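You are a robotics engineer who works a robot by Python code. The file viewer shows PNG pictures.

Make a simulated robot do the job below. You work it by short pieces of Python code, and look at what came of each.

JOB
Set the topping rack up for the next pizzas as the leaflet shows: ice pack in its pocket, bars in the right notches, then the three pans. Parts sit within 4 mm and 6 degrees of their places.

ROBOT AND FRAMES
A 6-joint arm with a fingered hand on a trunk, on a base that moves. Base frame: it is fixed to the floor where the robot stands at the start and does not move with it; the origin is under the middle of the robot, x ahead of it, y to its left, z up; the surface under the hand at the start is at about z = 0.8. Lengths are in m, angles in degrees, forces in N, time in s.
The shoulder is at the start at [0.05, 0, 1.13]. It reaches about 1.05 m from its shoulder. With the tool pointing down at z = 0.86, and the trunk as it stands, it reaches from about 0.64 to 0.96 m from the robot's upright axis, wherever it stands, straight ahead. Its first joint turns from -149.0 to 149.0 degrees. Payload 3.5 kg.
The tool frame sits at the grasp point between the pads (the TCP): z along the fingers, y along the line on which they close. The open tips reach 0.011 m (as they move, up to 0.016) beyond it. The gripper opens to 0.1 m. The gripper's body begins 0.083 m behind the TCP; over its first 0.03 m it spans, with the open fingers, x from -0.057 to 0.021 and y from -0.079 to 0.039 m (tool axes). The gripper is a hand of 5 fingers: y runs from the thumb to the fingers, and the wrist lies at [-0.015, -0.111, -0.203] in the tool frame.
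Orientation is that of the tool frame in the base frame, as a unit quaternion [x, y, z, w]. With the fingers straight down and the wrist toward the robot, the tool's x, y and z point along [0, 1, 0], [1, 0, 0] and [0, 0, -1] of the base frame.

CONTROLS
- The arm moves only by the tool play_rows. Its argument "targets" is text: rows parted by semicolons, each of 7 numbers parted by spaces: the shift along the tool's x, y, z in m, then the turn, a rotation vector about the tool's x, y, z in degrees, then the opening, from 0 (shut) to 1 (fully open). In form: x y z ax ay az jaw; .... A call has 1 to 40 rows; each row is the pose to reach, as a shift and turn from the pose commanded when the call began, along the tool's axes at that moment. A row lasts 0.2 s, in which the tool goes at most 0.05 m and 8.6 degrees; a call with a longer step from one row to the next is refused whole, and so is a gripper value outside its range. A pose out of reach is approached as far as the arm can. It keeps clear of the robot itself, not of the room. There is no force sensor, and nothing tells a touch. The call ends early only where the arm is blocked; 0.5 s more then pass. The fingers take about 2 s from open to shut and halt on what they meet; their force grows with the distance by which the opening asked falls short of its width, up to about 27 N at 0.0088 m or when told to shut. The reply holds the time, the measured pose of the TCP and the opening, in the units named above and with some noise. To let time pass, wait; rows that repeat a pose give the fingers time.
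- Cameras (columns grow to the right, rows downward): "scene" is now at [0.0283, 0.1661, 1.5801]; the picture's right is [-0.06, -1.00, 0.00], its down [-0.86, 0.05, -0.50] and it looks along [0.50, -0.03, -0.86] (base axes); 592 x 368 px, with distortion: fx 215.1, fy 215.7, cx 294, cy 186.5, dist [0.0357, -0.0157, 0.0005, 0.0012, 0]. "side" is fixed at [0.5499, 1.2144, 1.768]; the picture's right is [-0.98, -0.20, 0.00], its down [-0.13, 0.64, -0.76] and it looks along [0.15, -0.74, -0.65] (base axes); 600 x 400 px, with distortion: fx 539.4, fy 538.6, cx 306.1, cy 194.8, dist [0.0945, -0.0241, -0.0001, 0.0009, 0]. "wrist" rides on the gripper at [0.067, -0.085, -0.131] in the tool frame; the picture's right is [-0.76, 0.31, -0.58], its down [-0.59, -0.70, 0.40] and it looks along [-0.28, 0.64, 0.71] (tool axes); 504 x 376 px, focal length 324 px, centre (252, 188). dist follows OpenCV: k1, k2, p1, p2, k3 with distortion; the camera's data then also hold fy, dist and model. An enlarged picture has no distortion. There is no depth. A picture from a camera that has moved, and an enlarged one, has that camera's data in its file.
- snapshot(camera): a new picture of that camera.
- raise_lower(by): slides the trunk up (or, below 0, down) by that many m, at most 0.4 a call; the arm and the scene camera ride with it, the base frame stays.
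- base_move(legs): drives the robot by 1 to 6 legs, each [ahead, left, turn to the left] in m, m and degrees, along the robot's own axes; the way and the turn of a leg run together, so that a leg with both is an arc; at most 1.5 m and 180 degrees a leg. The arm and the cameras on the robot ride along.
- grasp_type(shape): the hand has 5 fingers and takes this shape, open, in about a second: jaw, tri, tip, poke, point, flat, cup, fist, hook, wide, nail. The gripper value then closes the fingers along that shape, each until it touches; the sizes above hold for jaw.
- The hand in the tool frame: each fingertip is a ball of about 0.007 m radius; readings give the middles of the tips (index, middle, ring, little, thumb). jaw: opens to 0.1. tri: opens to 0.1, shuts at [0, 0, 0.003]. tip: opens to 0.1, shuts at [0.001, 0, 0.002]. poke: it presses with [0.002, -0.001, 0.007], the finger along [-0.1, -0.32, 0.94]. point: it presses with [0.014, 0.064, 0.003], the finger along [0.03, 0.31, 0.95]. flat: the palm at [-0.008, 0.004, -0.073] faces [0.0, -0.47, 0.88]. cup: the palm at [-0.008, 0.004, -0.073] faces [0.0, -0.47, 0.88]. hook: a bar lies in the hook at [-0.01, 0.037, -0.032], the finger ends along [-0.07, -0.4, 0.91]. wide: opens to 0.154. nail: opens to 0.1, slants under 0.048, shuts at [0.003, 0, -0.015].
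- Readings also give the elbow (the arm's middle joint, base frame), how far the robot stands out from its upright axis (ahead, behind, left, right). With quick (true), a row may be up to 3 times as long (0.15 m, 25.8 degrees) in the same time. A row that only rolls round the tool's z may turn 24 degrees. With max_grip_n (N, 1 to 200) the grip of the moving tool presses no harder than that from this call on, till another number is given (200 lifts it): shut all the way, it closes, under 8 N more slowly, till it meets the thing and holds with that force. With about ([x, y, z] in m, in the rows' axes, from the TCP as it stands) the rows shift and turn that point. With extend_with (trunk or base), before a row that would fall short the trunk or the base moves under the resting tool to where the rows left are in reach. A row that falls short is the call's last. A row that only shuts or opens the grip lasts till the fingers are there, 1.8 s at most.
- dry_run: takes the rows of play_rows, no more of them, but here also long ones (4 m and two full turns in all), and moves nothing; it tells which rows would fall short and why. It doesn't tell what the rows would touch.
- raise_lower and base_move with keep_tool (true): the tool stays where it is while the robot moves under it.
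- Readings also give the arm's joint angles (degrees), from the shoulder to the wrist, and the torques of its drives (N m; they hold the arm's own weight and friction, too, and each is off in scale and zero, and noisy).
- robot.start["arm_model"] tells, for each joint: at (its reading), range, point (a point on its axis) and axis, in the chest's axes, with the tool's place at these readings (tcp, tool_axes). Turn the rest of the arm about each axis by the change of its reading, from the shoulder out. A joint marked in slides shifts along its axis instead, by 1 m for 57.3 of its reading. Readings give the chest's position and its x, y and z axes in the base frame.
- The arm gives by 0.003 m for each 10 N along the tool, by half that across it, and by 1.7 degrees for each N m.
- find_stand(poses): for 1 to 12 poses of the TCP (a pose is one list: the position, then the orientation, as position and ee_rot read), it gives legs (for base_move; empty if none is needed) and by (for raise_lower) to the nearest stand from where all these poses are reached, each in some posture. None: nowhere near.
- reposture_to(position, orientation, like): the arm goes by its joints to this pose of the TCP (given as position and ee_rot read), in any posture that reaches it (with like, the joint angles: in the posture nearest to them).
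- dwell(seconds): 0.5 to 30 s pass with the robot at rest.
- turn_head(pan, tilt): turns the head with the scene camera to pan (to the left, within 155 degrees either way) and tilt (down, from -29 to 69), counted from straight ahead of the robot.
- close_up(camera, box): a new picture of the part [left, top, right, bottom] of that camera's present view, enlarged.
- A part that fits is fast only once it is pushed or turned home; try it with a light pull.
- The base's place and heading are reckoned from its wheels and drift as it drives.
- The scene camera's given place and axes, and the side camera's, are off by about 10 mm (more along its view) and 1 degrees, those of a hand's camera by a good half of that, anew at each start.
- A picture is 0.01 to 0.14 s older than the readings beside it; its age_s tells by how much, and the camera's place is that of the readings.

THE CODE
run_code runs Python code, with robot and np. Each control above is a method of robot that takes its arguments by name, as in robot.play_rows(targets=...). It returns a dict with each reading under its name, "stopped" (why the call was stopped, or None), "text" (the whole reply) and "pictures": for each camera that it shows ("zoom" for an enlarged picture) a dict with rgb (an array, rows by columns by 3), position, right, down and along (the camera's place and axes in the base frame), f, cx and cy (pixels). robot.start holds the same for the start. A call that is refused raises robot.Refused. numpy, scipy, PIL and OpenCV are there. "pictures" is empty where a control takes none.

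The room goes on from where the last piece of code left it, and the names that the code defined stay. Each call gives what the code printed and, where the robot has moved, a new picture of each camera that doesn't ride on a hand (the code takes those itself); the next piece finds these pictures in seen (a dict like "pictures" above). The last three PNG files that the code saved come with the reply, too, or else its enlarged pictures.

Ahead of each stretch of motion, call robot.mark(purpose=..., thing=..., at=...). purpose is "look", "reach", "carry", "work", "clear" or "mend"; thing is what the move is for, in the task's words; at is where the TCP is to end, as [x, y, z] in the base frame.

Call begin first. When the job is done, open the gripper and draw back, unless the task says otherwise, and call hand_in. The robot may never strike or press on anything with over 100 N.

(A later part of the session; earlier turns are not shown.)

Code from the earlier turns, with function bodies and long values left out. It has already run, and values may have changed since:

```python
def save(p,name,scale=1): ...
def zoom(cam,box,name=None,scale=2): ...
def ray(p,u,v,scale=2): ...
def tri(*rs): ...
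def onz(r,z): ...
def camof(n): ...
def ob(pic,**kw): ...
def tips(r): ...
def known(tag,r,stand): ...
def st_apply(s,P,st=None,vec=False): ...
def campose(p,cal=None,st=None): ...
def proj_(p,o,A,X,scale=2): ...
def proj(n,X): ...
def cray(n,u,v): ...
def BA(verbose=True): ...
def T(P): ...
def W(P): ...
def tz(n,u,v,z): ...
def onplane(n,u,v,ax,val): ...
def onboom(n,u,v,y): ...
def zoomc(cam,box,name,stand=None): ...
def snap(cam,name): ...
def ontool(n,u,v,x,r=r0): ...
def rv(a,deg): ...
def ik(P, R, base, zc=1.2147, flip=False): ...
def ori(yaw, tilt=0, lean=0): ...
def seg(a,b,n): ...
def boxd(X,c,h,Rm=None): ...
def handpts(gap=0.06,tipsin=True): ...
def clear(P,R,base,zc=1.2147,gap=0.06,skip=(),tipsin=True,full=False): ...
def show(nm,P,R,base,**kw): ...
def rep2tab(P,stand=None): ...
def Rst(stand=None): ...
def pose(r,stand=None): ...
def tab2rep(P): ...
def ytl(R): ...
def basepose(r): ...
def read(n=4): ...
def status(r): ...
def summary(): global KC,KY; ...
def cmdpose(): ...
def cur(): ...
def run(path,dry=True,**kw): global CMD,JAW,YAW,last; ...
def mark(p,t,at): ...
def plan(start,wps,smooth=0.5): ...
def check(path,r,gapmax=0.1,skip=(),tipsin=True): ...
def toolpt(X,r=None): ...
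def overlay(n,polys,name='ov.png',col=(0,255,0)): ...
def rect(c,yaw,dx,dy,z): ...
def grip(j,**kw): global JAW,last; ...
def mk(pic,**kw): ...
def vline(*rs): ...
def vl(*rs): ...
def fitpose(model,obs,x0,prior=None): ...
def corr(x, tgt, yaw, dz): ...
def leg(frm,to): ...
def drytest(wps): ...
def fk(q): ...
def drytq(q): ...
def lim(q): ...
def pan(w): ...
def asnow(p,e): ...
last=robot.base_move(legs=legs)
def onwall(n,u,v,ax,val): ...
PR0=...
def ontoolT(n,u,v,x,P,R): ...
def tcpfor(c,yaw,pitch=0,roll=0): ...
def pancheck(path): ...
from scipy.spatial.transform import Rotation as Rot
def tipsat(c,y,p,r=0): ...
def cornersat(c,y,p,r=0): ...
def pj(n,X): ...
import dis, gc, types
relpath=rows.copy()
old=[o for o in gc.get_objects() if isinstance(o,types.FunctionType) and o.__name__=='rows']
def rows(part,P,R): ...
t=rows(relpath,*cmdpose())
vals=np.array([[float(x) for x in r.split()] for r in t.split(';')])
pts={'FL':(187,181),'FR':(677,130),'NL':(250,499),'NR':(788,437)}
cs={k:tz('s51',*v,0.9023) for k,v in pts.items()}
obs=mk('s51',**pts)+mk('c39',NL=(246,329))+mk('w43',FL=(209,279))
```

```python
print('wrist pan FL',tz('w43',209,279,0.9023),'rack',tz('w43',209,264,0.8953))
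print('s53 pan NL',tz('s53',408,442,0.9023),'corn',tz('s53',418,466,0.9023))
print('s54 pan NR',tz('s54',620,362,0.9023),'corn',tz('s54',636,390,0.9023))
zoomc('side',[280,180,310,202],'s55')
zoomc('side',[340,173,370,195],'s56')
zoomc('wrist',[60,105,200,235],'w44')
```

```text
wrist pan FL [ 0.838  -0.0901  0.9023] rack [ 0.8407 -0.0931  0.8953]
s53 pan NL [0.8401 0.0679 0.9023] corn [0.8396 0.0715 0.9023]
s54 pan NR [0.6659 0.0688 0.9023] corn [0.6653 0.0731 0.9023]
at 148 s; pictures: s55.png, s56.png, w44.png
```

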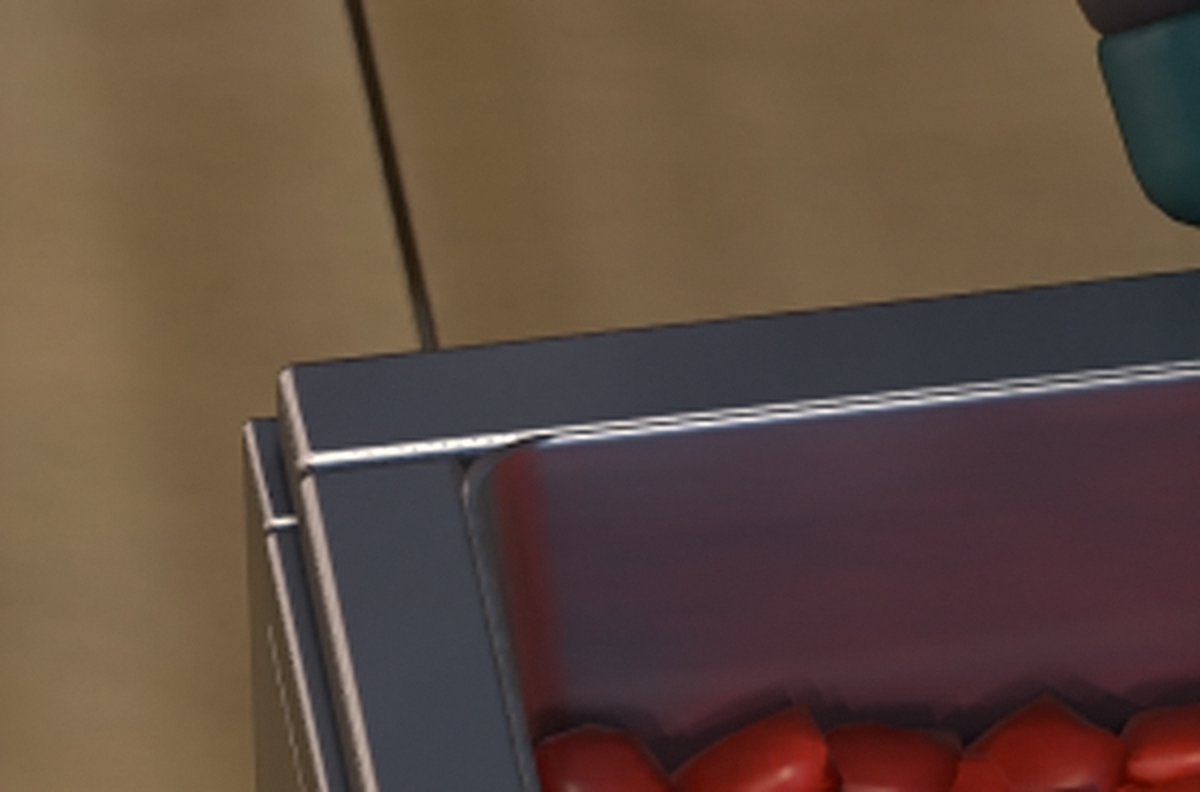

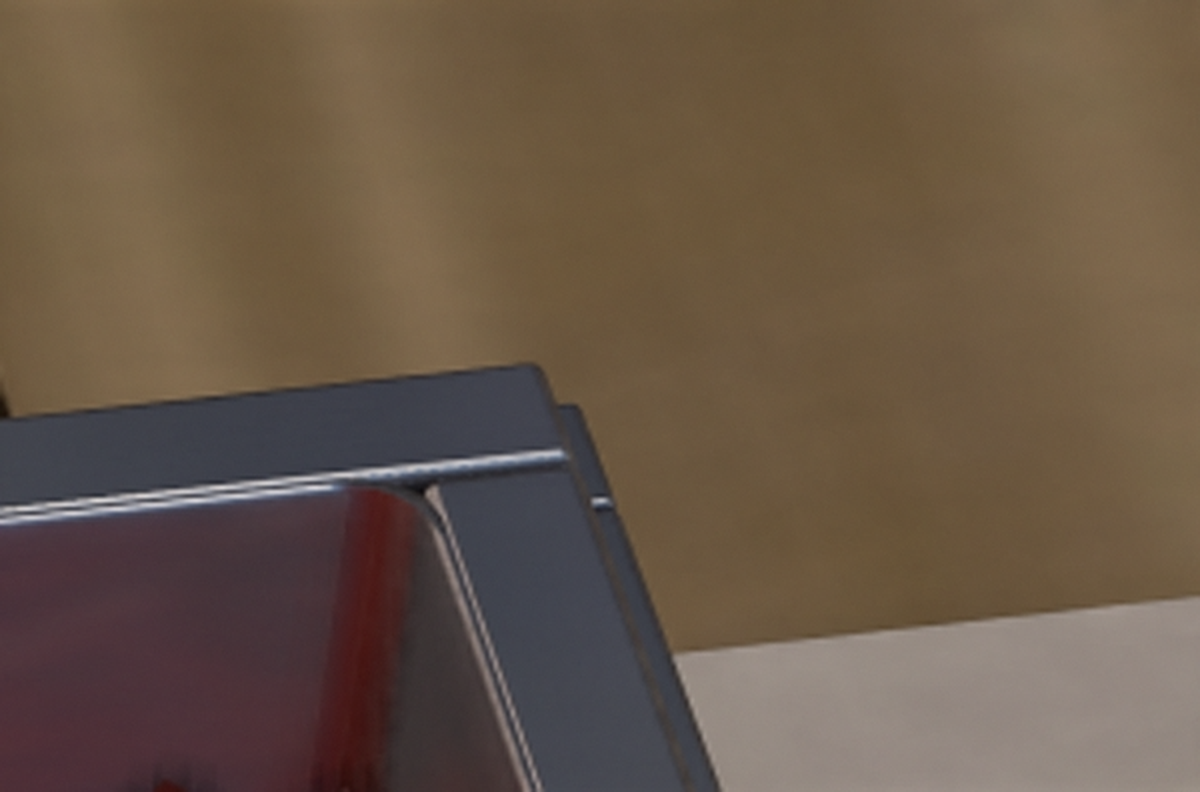

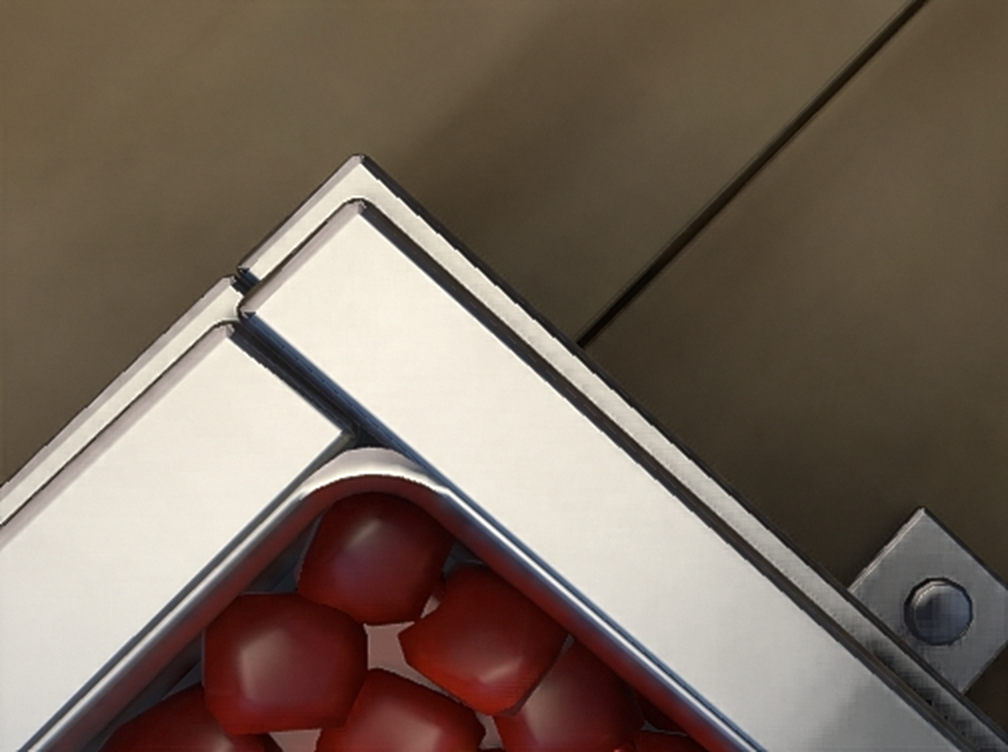

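```python
a=tz('s55',282,367,0.9023); b=tz('s55',245,422,0.8953); print('far right pan',a,'rack',b)
a2=tz('s56',539,364,0.9023); b2=tz('s56',579,404,0.8953); print('near right pan',a2,'rack',b2)
print('wrist',tz('w44',359,198,0.9023),tz('w44',360,152,0.8953))
c=(a+a2+tz('s53',408,442,0.9023)+tz('s54',620,362,0.9023))/4; print('red centre',c)
print('corn',np.mean([tz('s52',*p,0.9023) for p in [(371,296),(713,259),(402,455),(766,412)]],0))
print('olive',np.mean([tz('s52',*p,0.9023) for p in [(405,461),(769,415),(446,642),(833,591)]],0))
print('rack left corners',tz('s52',440,660,0.8953),tz('s52',840,606,0.8953))
Pc,ec,jc=cur()
p1=Pc+np.array([0,-0.012,0.06]); p2=np.array([0.745,-0.135,1.08])
path=plan(cur(),[(p1,ec,0.45,0.12,20),(p2,ec+np.array([0,-3,3]),1.0,0.16,20)],1)
print(np.array(path).round(3))
print(check(path,last,gapmax=0.154))
print(robot.dry_run(targets=rows(path,*cmdpose()))['text'])
```

```text
far right pan [ 0.8392 -0.0917  0.9023] rack [ 0.8421 -0.0936  0.8953]
near right pan [ 0.6643 -0.0905  0.9023] rack [ 0.6599 -0.0932  0.8953]
wrist [ 0.8378 -0.0903  0.9023] [ 0.8406 -0.0935  0.8953]
red centre [ 0.7524 -0.0114  0.9023]
corn [0.7525 0.124  0.9023]
olive [0.7524 0.2332 0.9023]
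rack left corners [0.8428 0.2893 0.8953] [0.6621 0.2902 0.8953]
[[  0.753  -0.088   0.918 -83.585  30.447  -5.62    0.268]
 [  0.753  -0.09    0.925 -83.585  30.447  -5.62    0.288]
 [  0.753  -0.092   0.935 -83.585  30.441  -5.614   0.321]
 [  0.752  -0.095   0.948 -83.585  30.359  -5.532   0.369]
 [  0.752  -0.099   0.965 -83.585  30.187  -5.361   0.435]
 [  0.751  -0.104   0.984 -83.585  29.926  -5.099   0.515]
 [  0.75   -0.11    1.003 -83.585  29.574  -4.747   0.601]
 [  0.749  -0.115   1.021 -83.585  29.132  -4.305   0.691]
 [  0.748  -0.121   1.039 -83.585  28.637  -3.81    0.782]
 [  0.747  -0.126   1.053 -83.585  28.218  -3.391   0.859]
 [  0.746  -0.13    1.065 -83.585  27.89   -3.063   0.919]
 [  0.746  -0.133   1.073 -83.585  27.653  -2.826   0.962]
 [  0.745  -0.134   1.078 -83.585  27.505  -2.678   0.989]
 [  0.745  -0.135   1.08  -83.585  27.447  -2.62    1.   ]]
14 rows; lim (np.float64(17.3), 13, array([  8.9,  97.9,   0. ,  12.6, -10. , -97.7,  72.9])) [('hand-rackR', 12, 0), ('hand-rackN', 49, 0), ('boom-leaf', 60, 0), ('hand-rackF', 64, 0)]
(np.float64(0.012192995552980524), np.float64(17.3))
every row is in reach
fingertips at the last pose, as now bent (base frame): [[0.758, 0.131, 1.063], [0.742, 0.124, 1.064], [0.729, 0.115, 1.069], [0.719, 0.102, 1.079], [0.731, 0.171, 1.09]]
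at 148 s; pictures: scene, side
```

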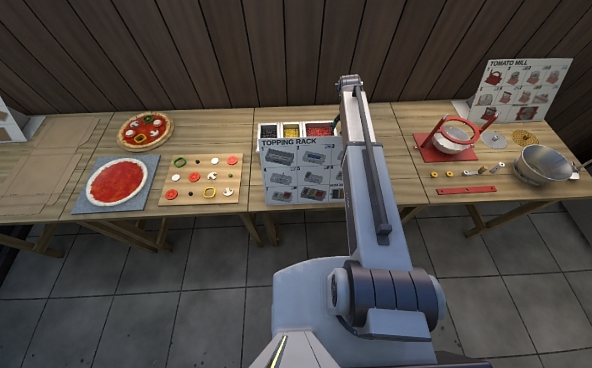

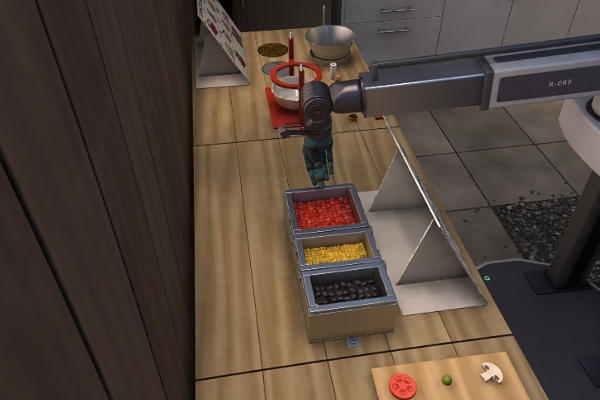

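```python
mark('clear','red topping pan',p2)
run(path,dry=False)
zoomc('side',[255,160,435,355],'s57')
zoomc('scene',[248,108,358,215],'c40')
snap('wrist','w45')
```

```text
t 151.4 stopped None TCP [ 0.7443 -0.1341  1.0802] ytl [-83.48  27.44  -2.99] gap 0.1061 q [8.8, 98.0, 0.0, 12.8, -10.1, -98.2, 72.8] tq [0.83, 20.17, 2.36, 5.49, -0.29, -0.1, 0.02] base [ 0.004  -0.0205 -0.2289] 1.2148
error [-0.7178  0.8825  0.2   ]
at 152 s; pictures: scene, side, s57.png, c40.png, w45.png
```

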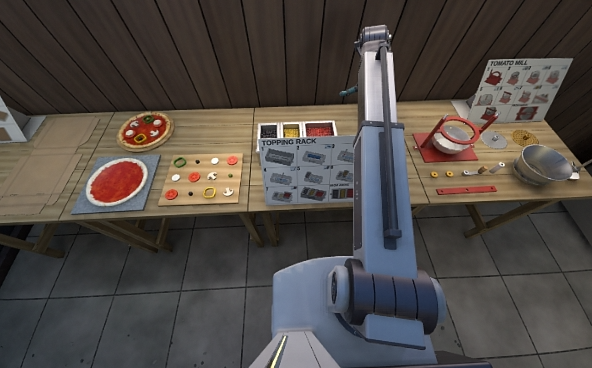

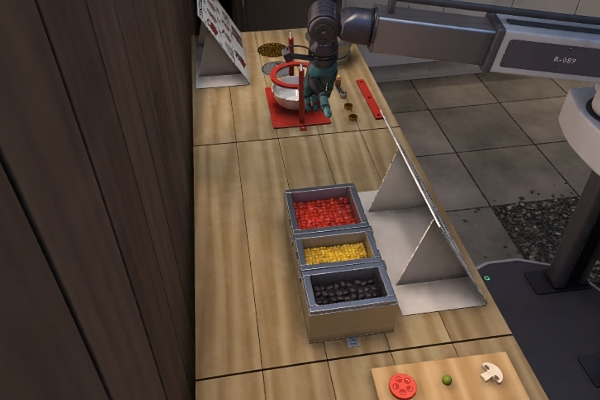

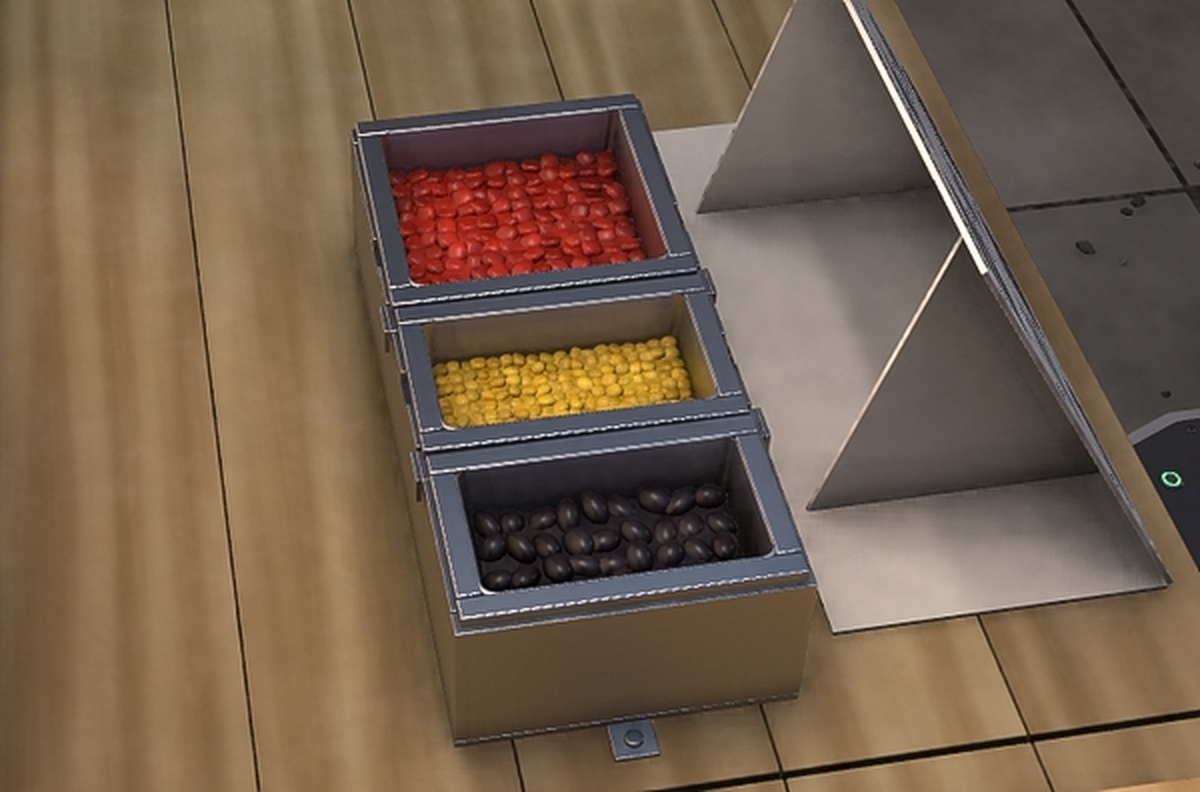

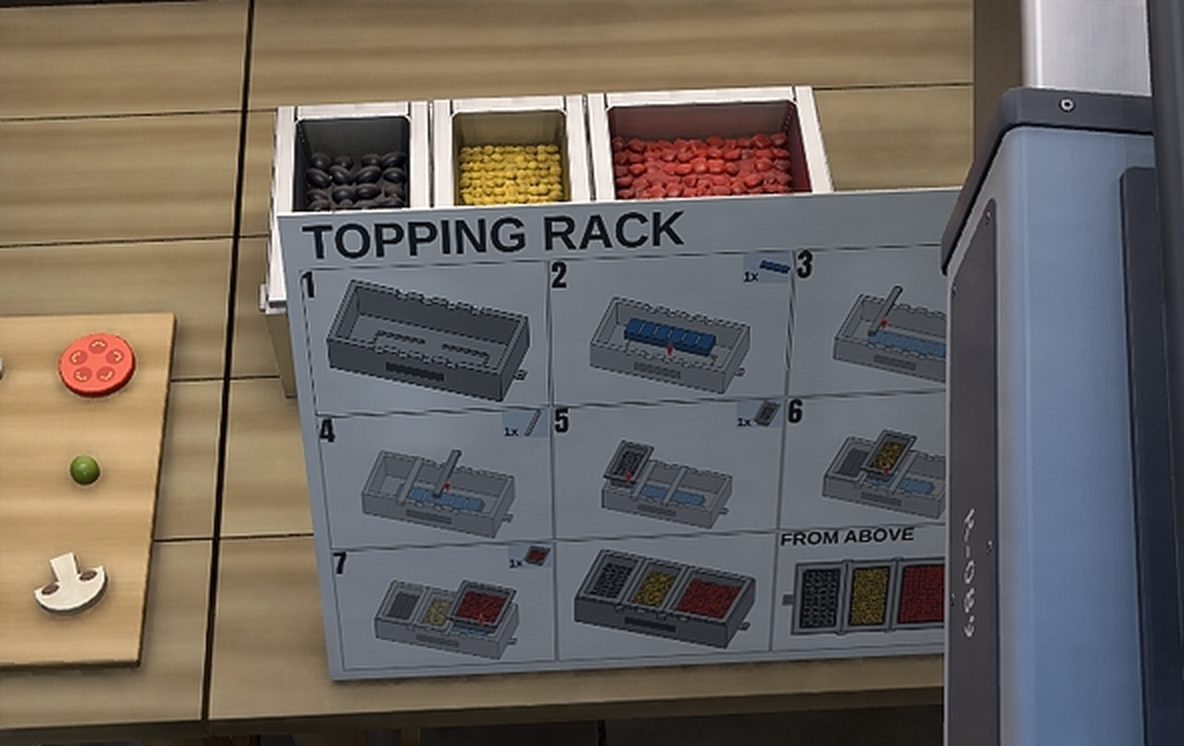

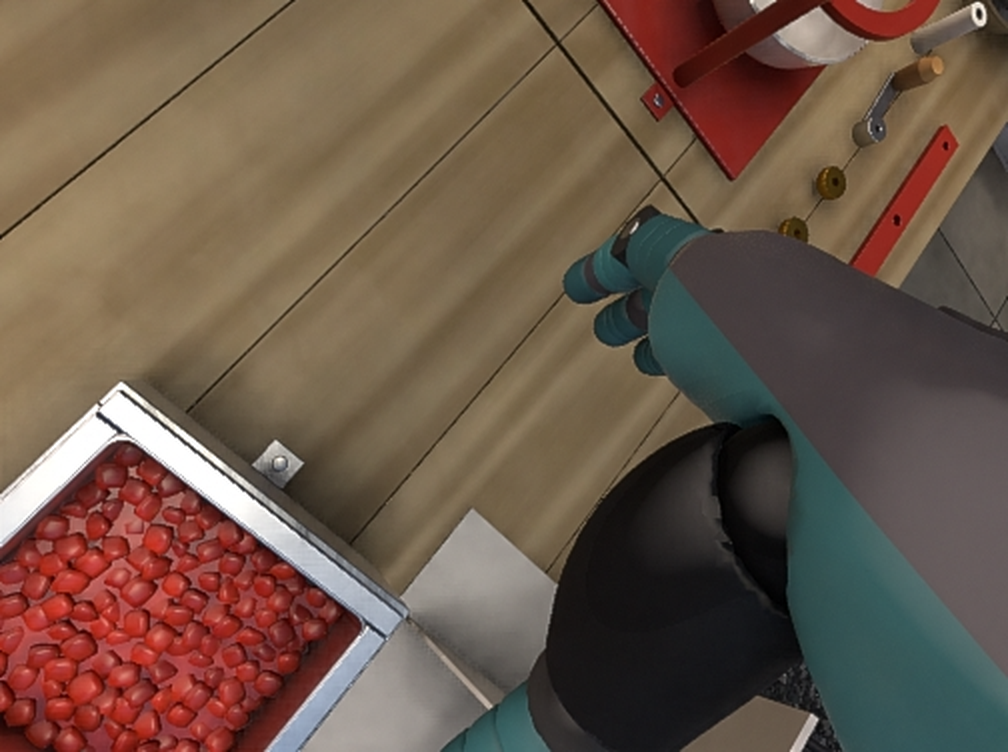

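Request:
hand_in()

```text
Handed in.
```

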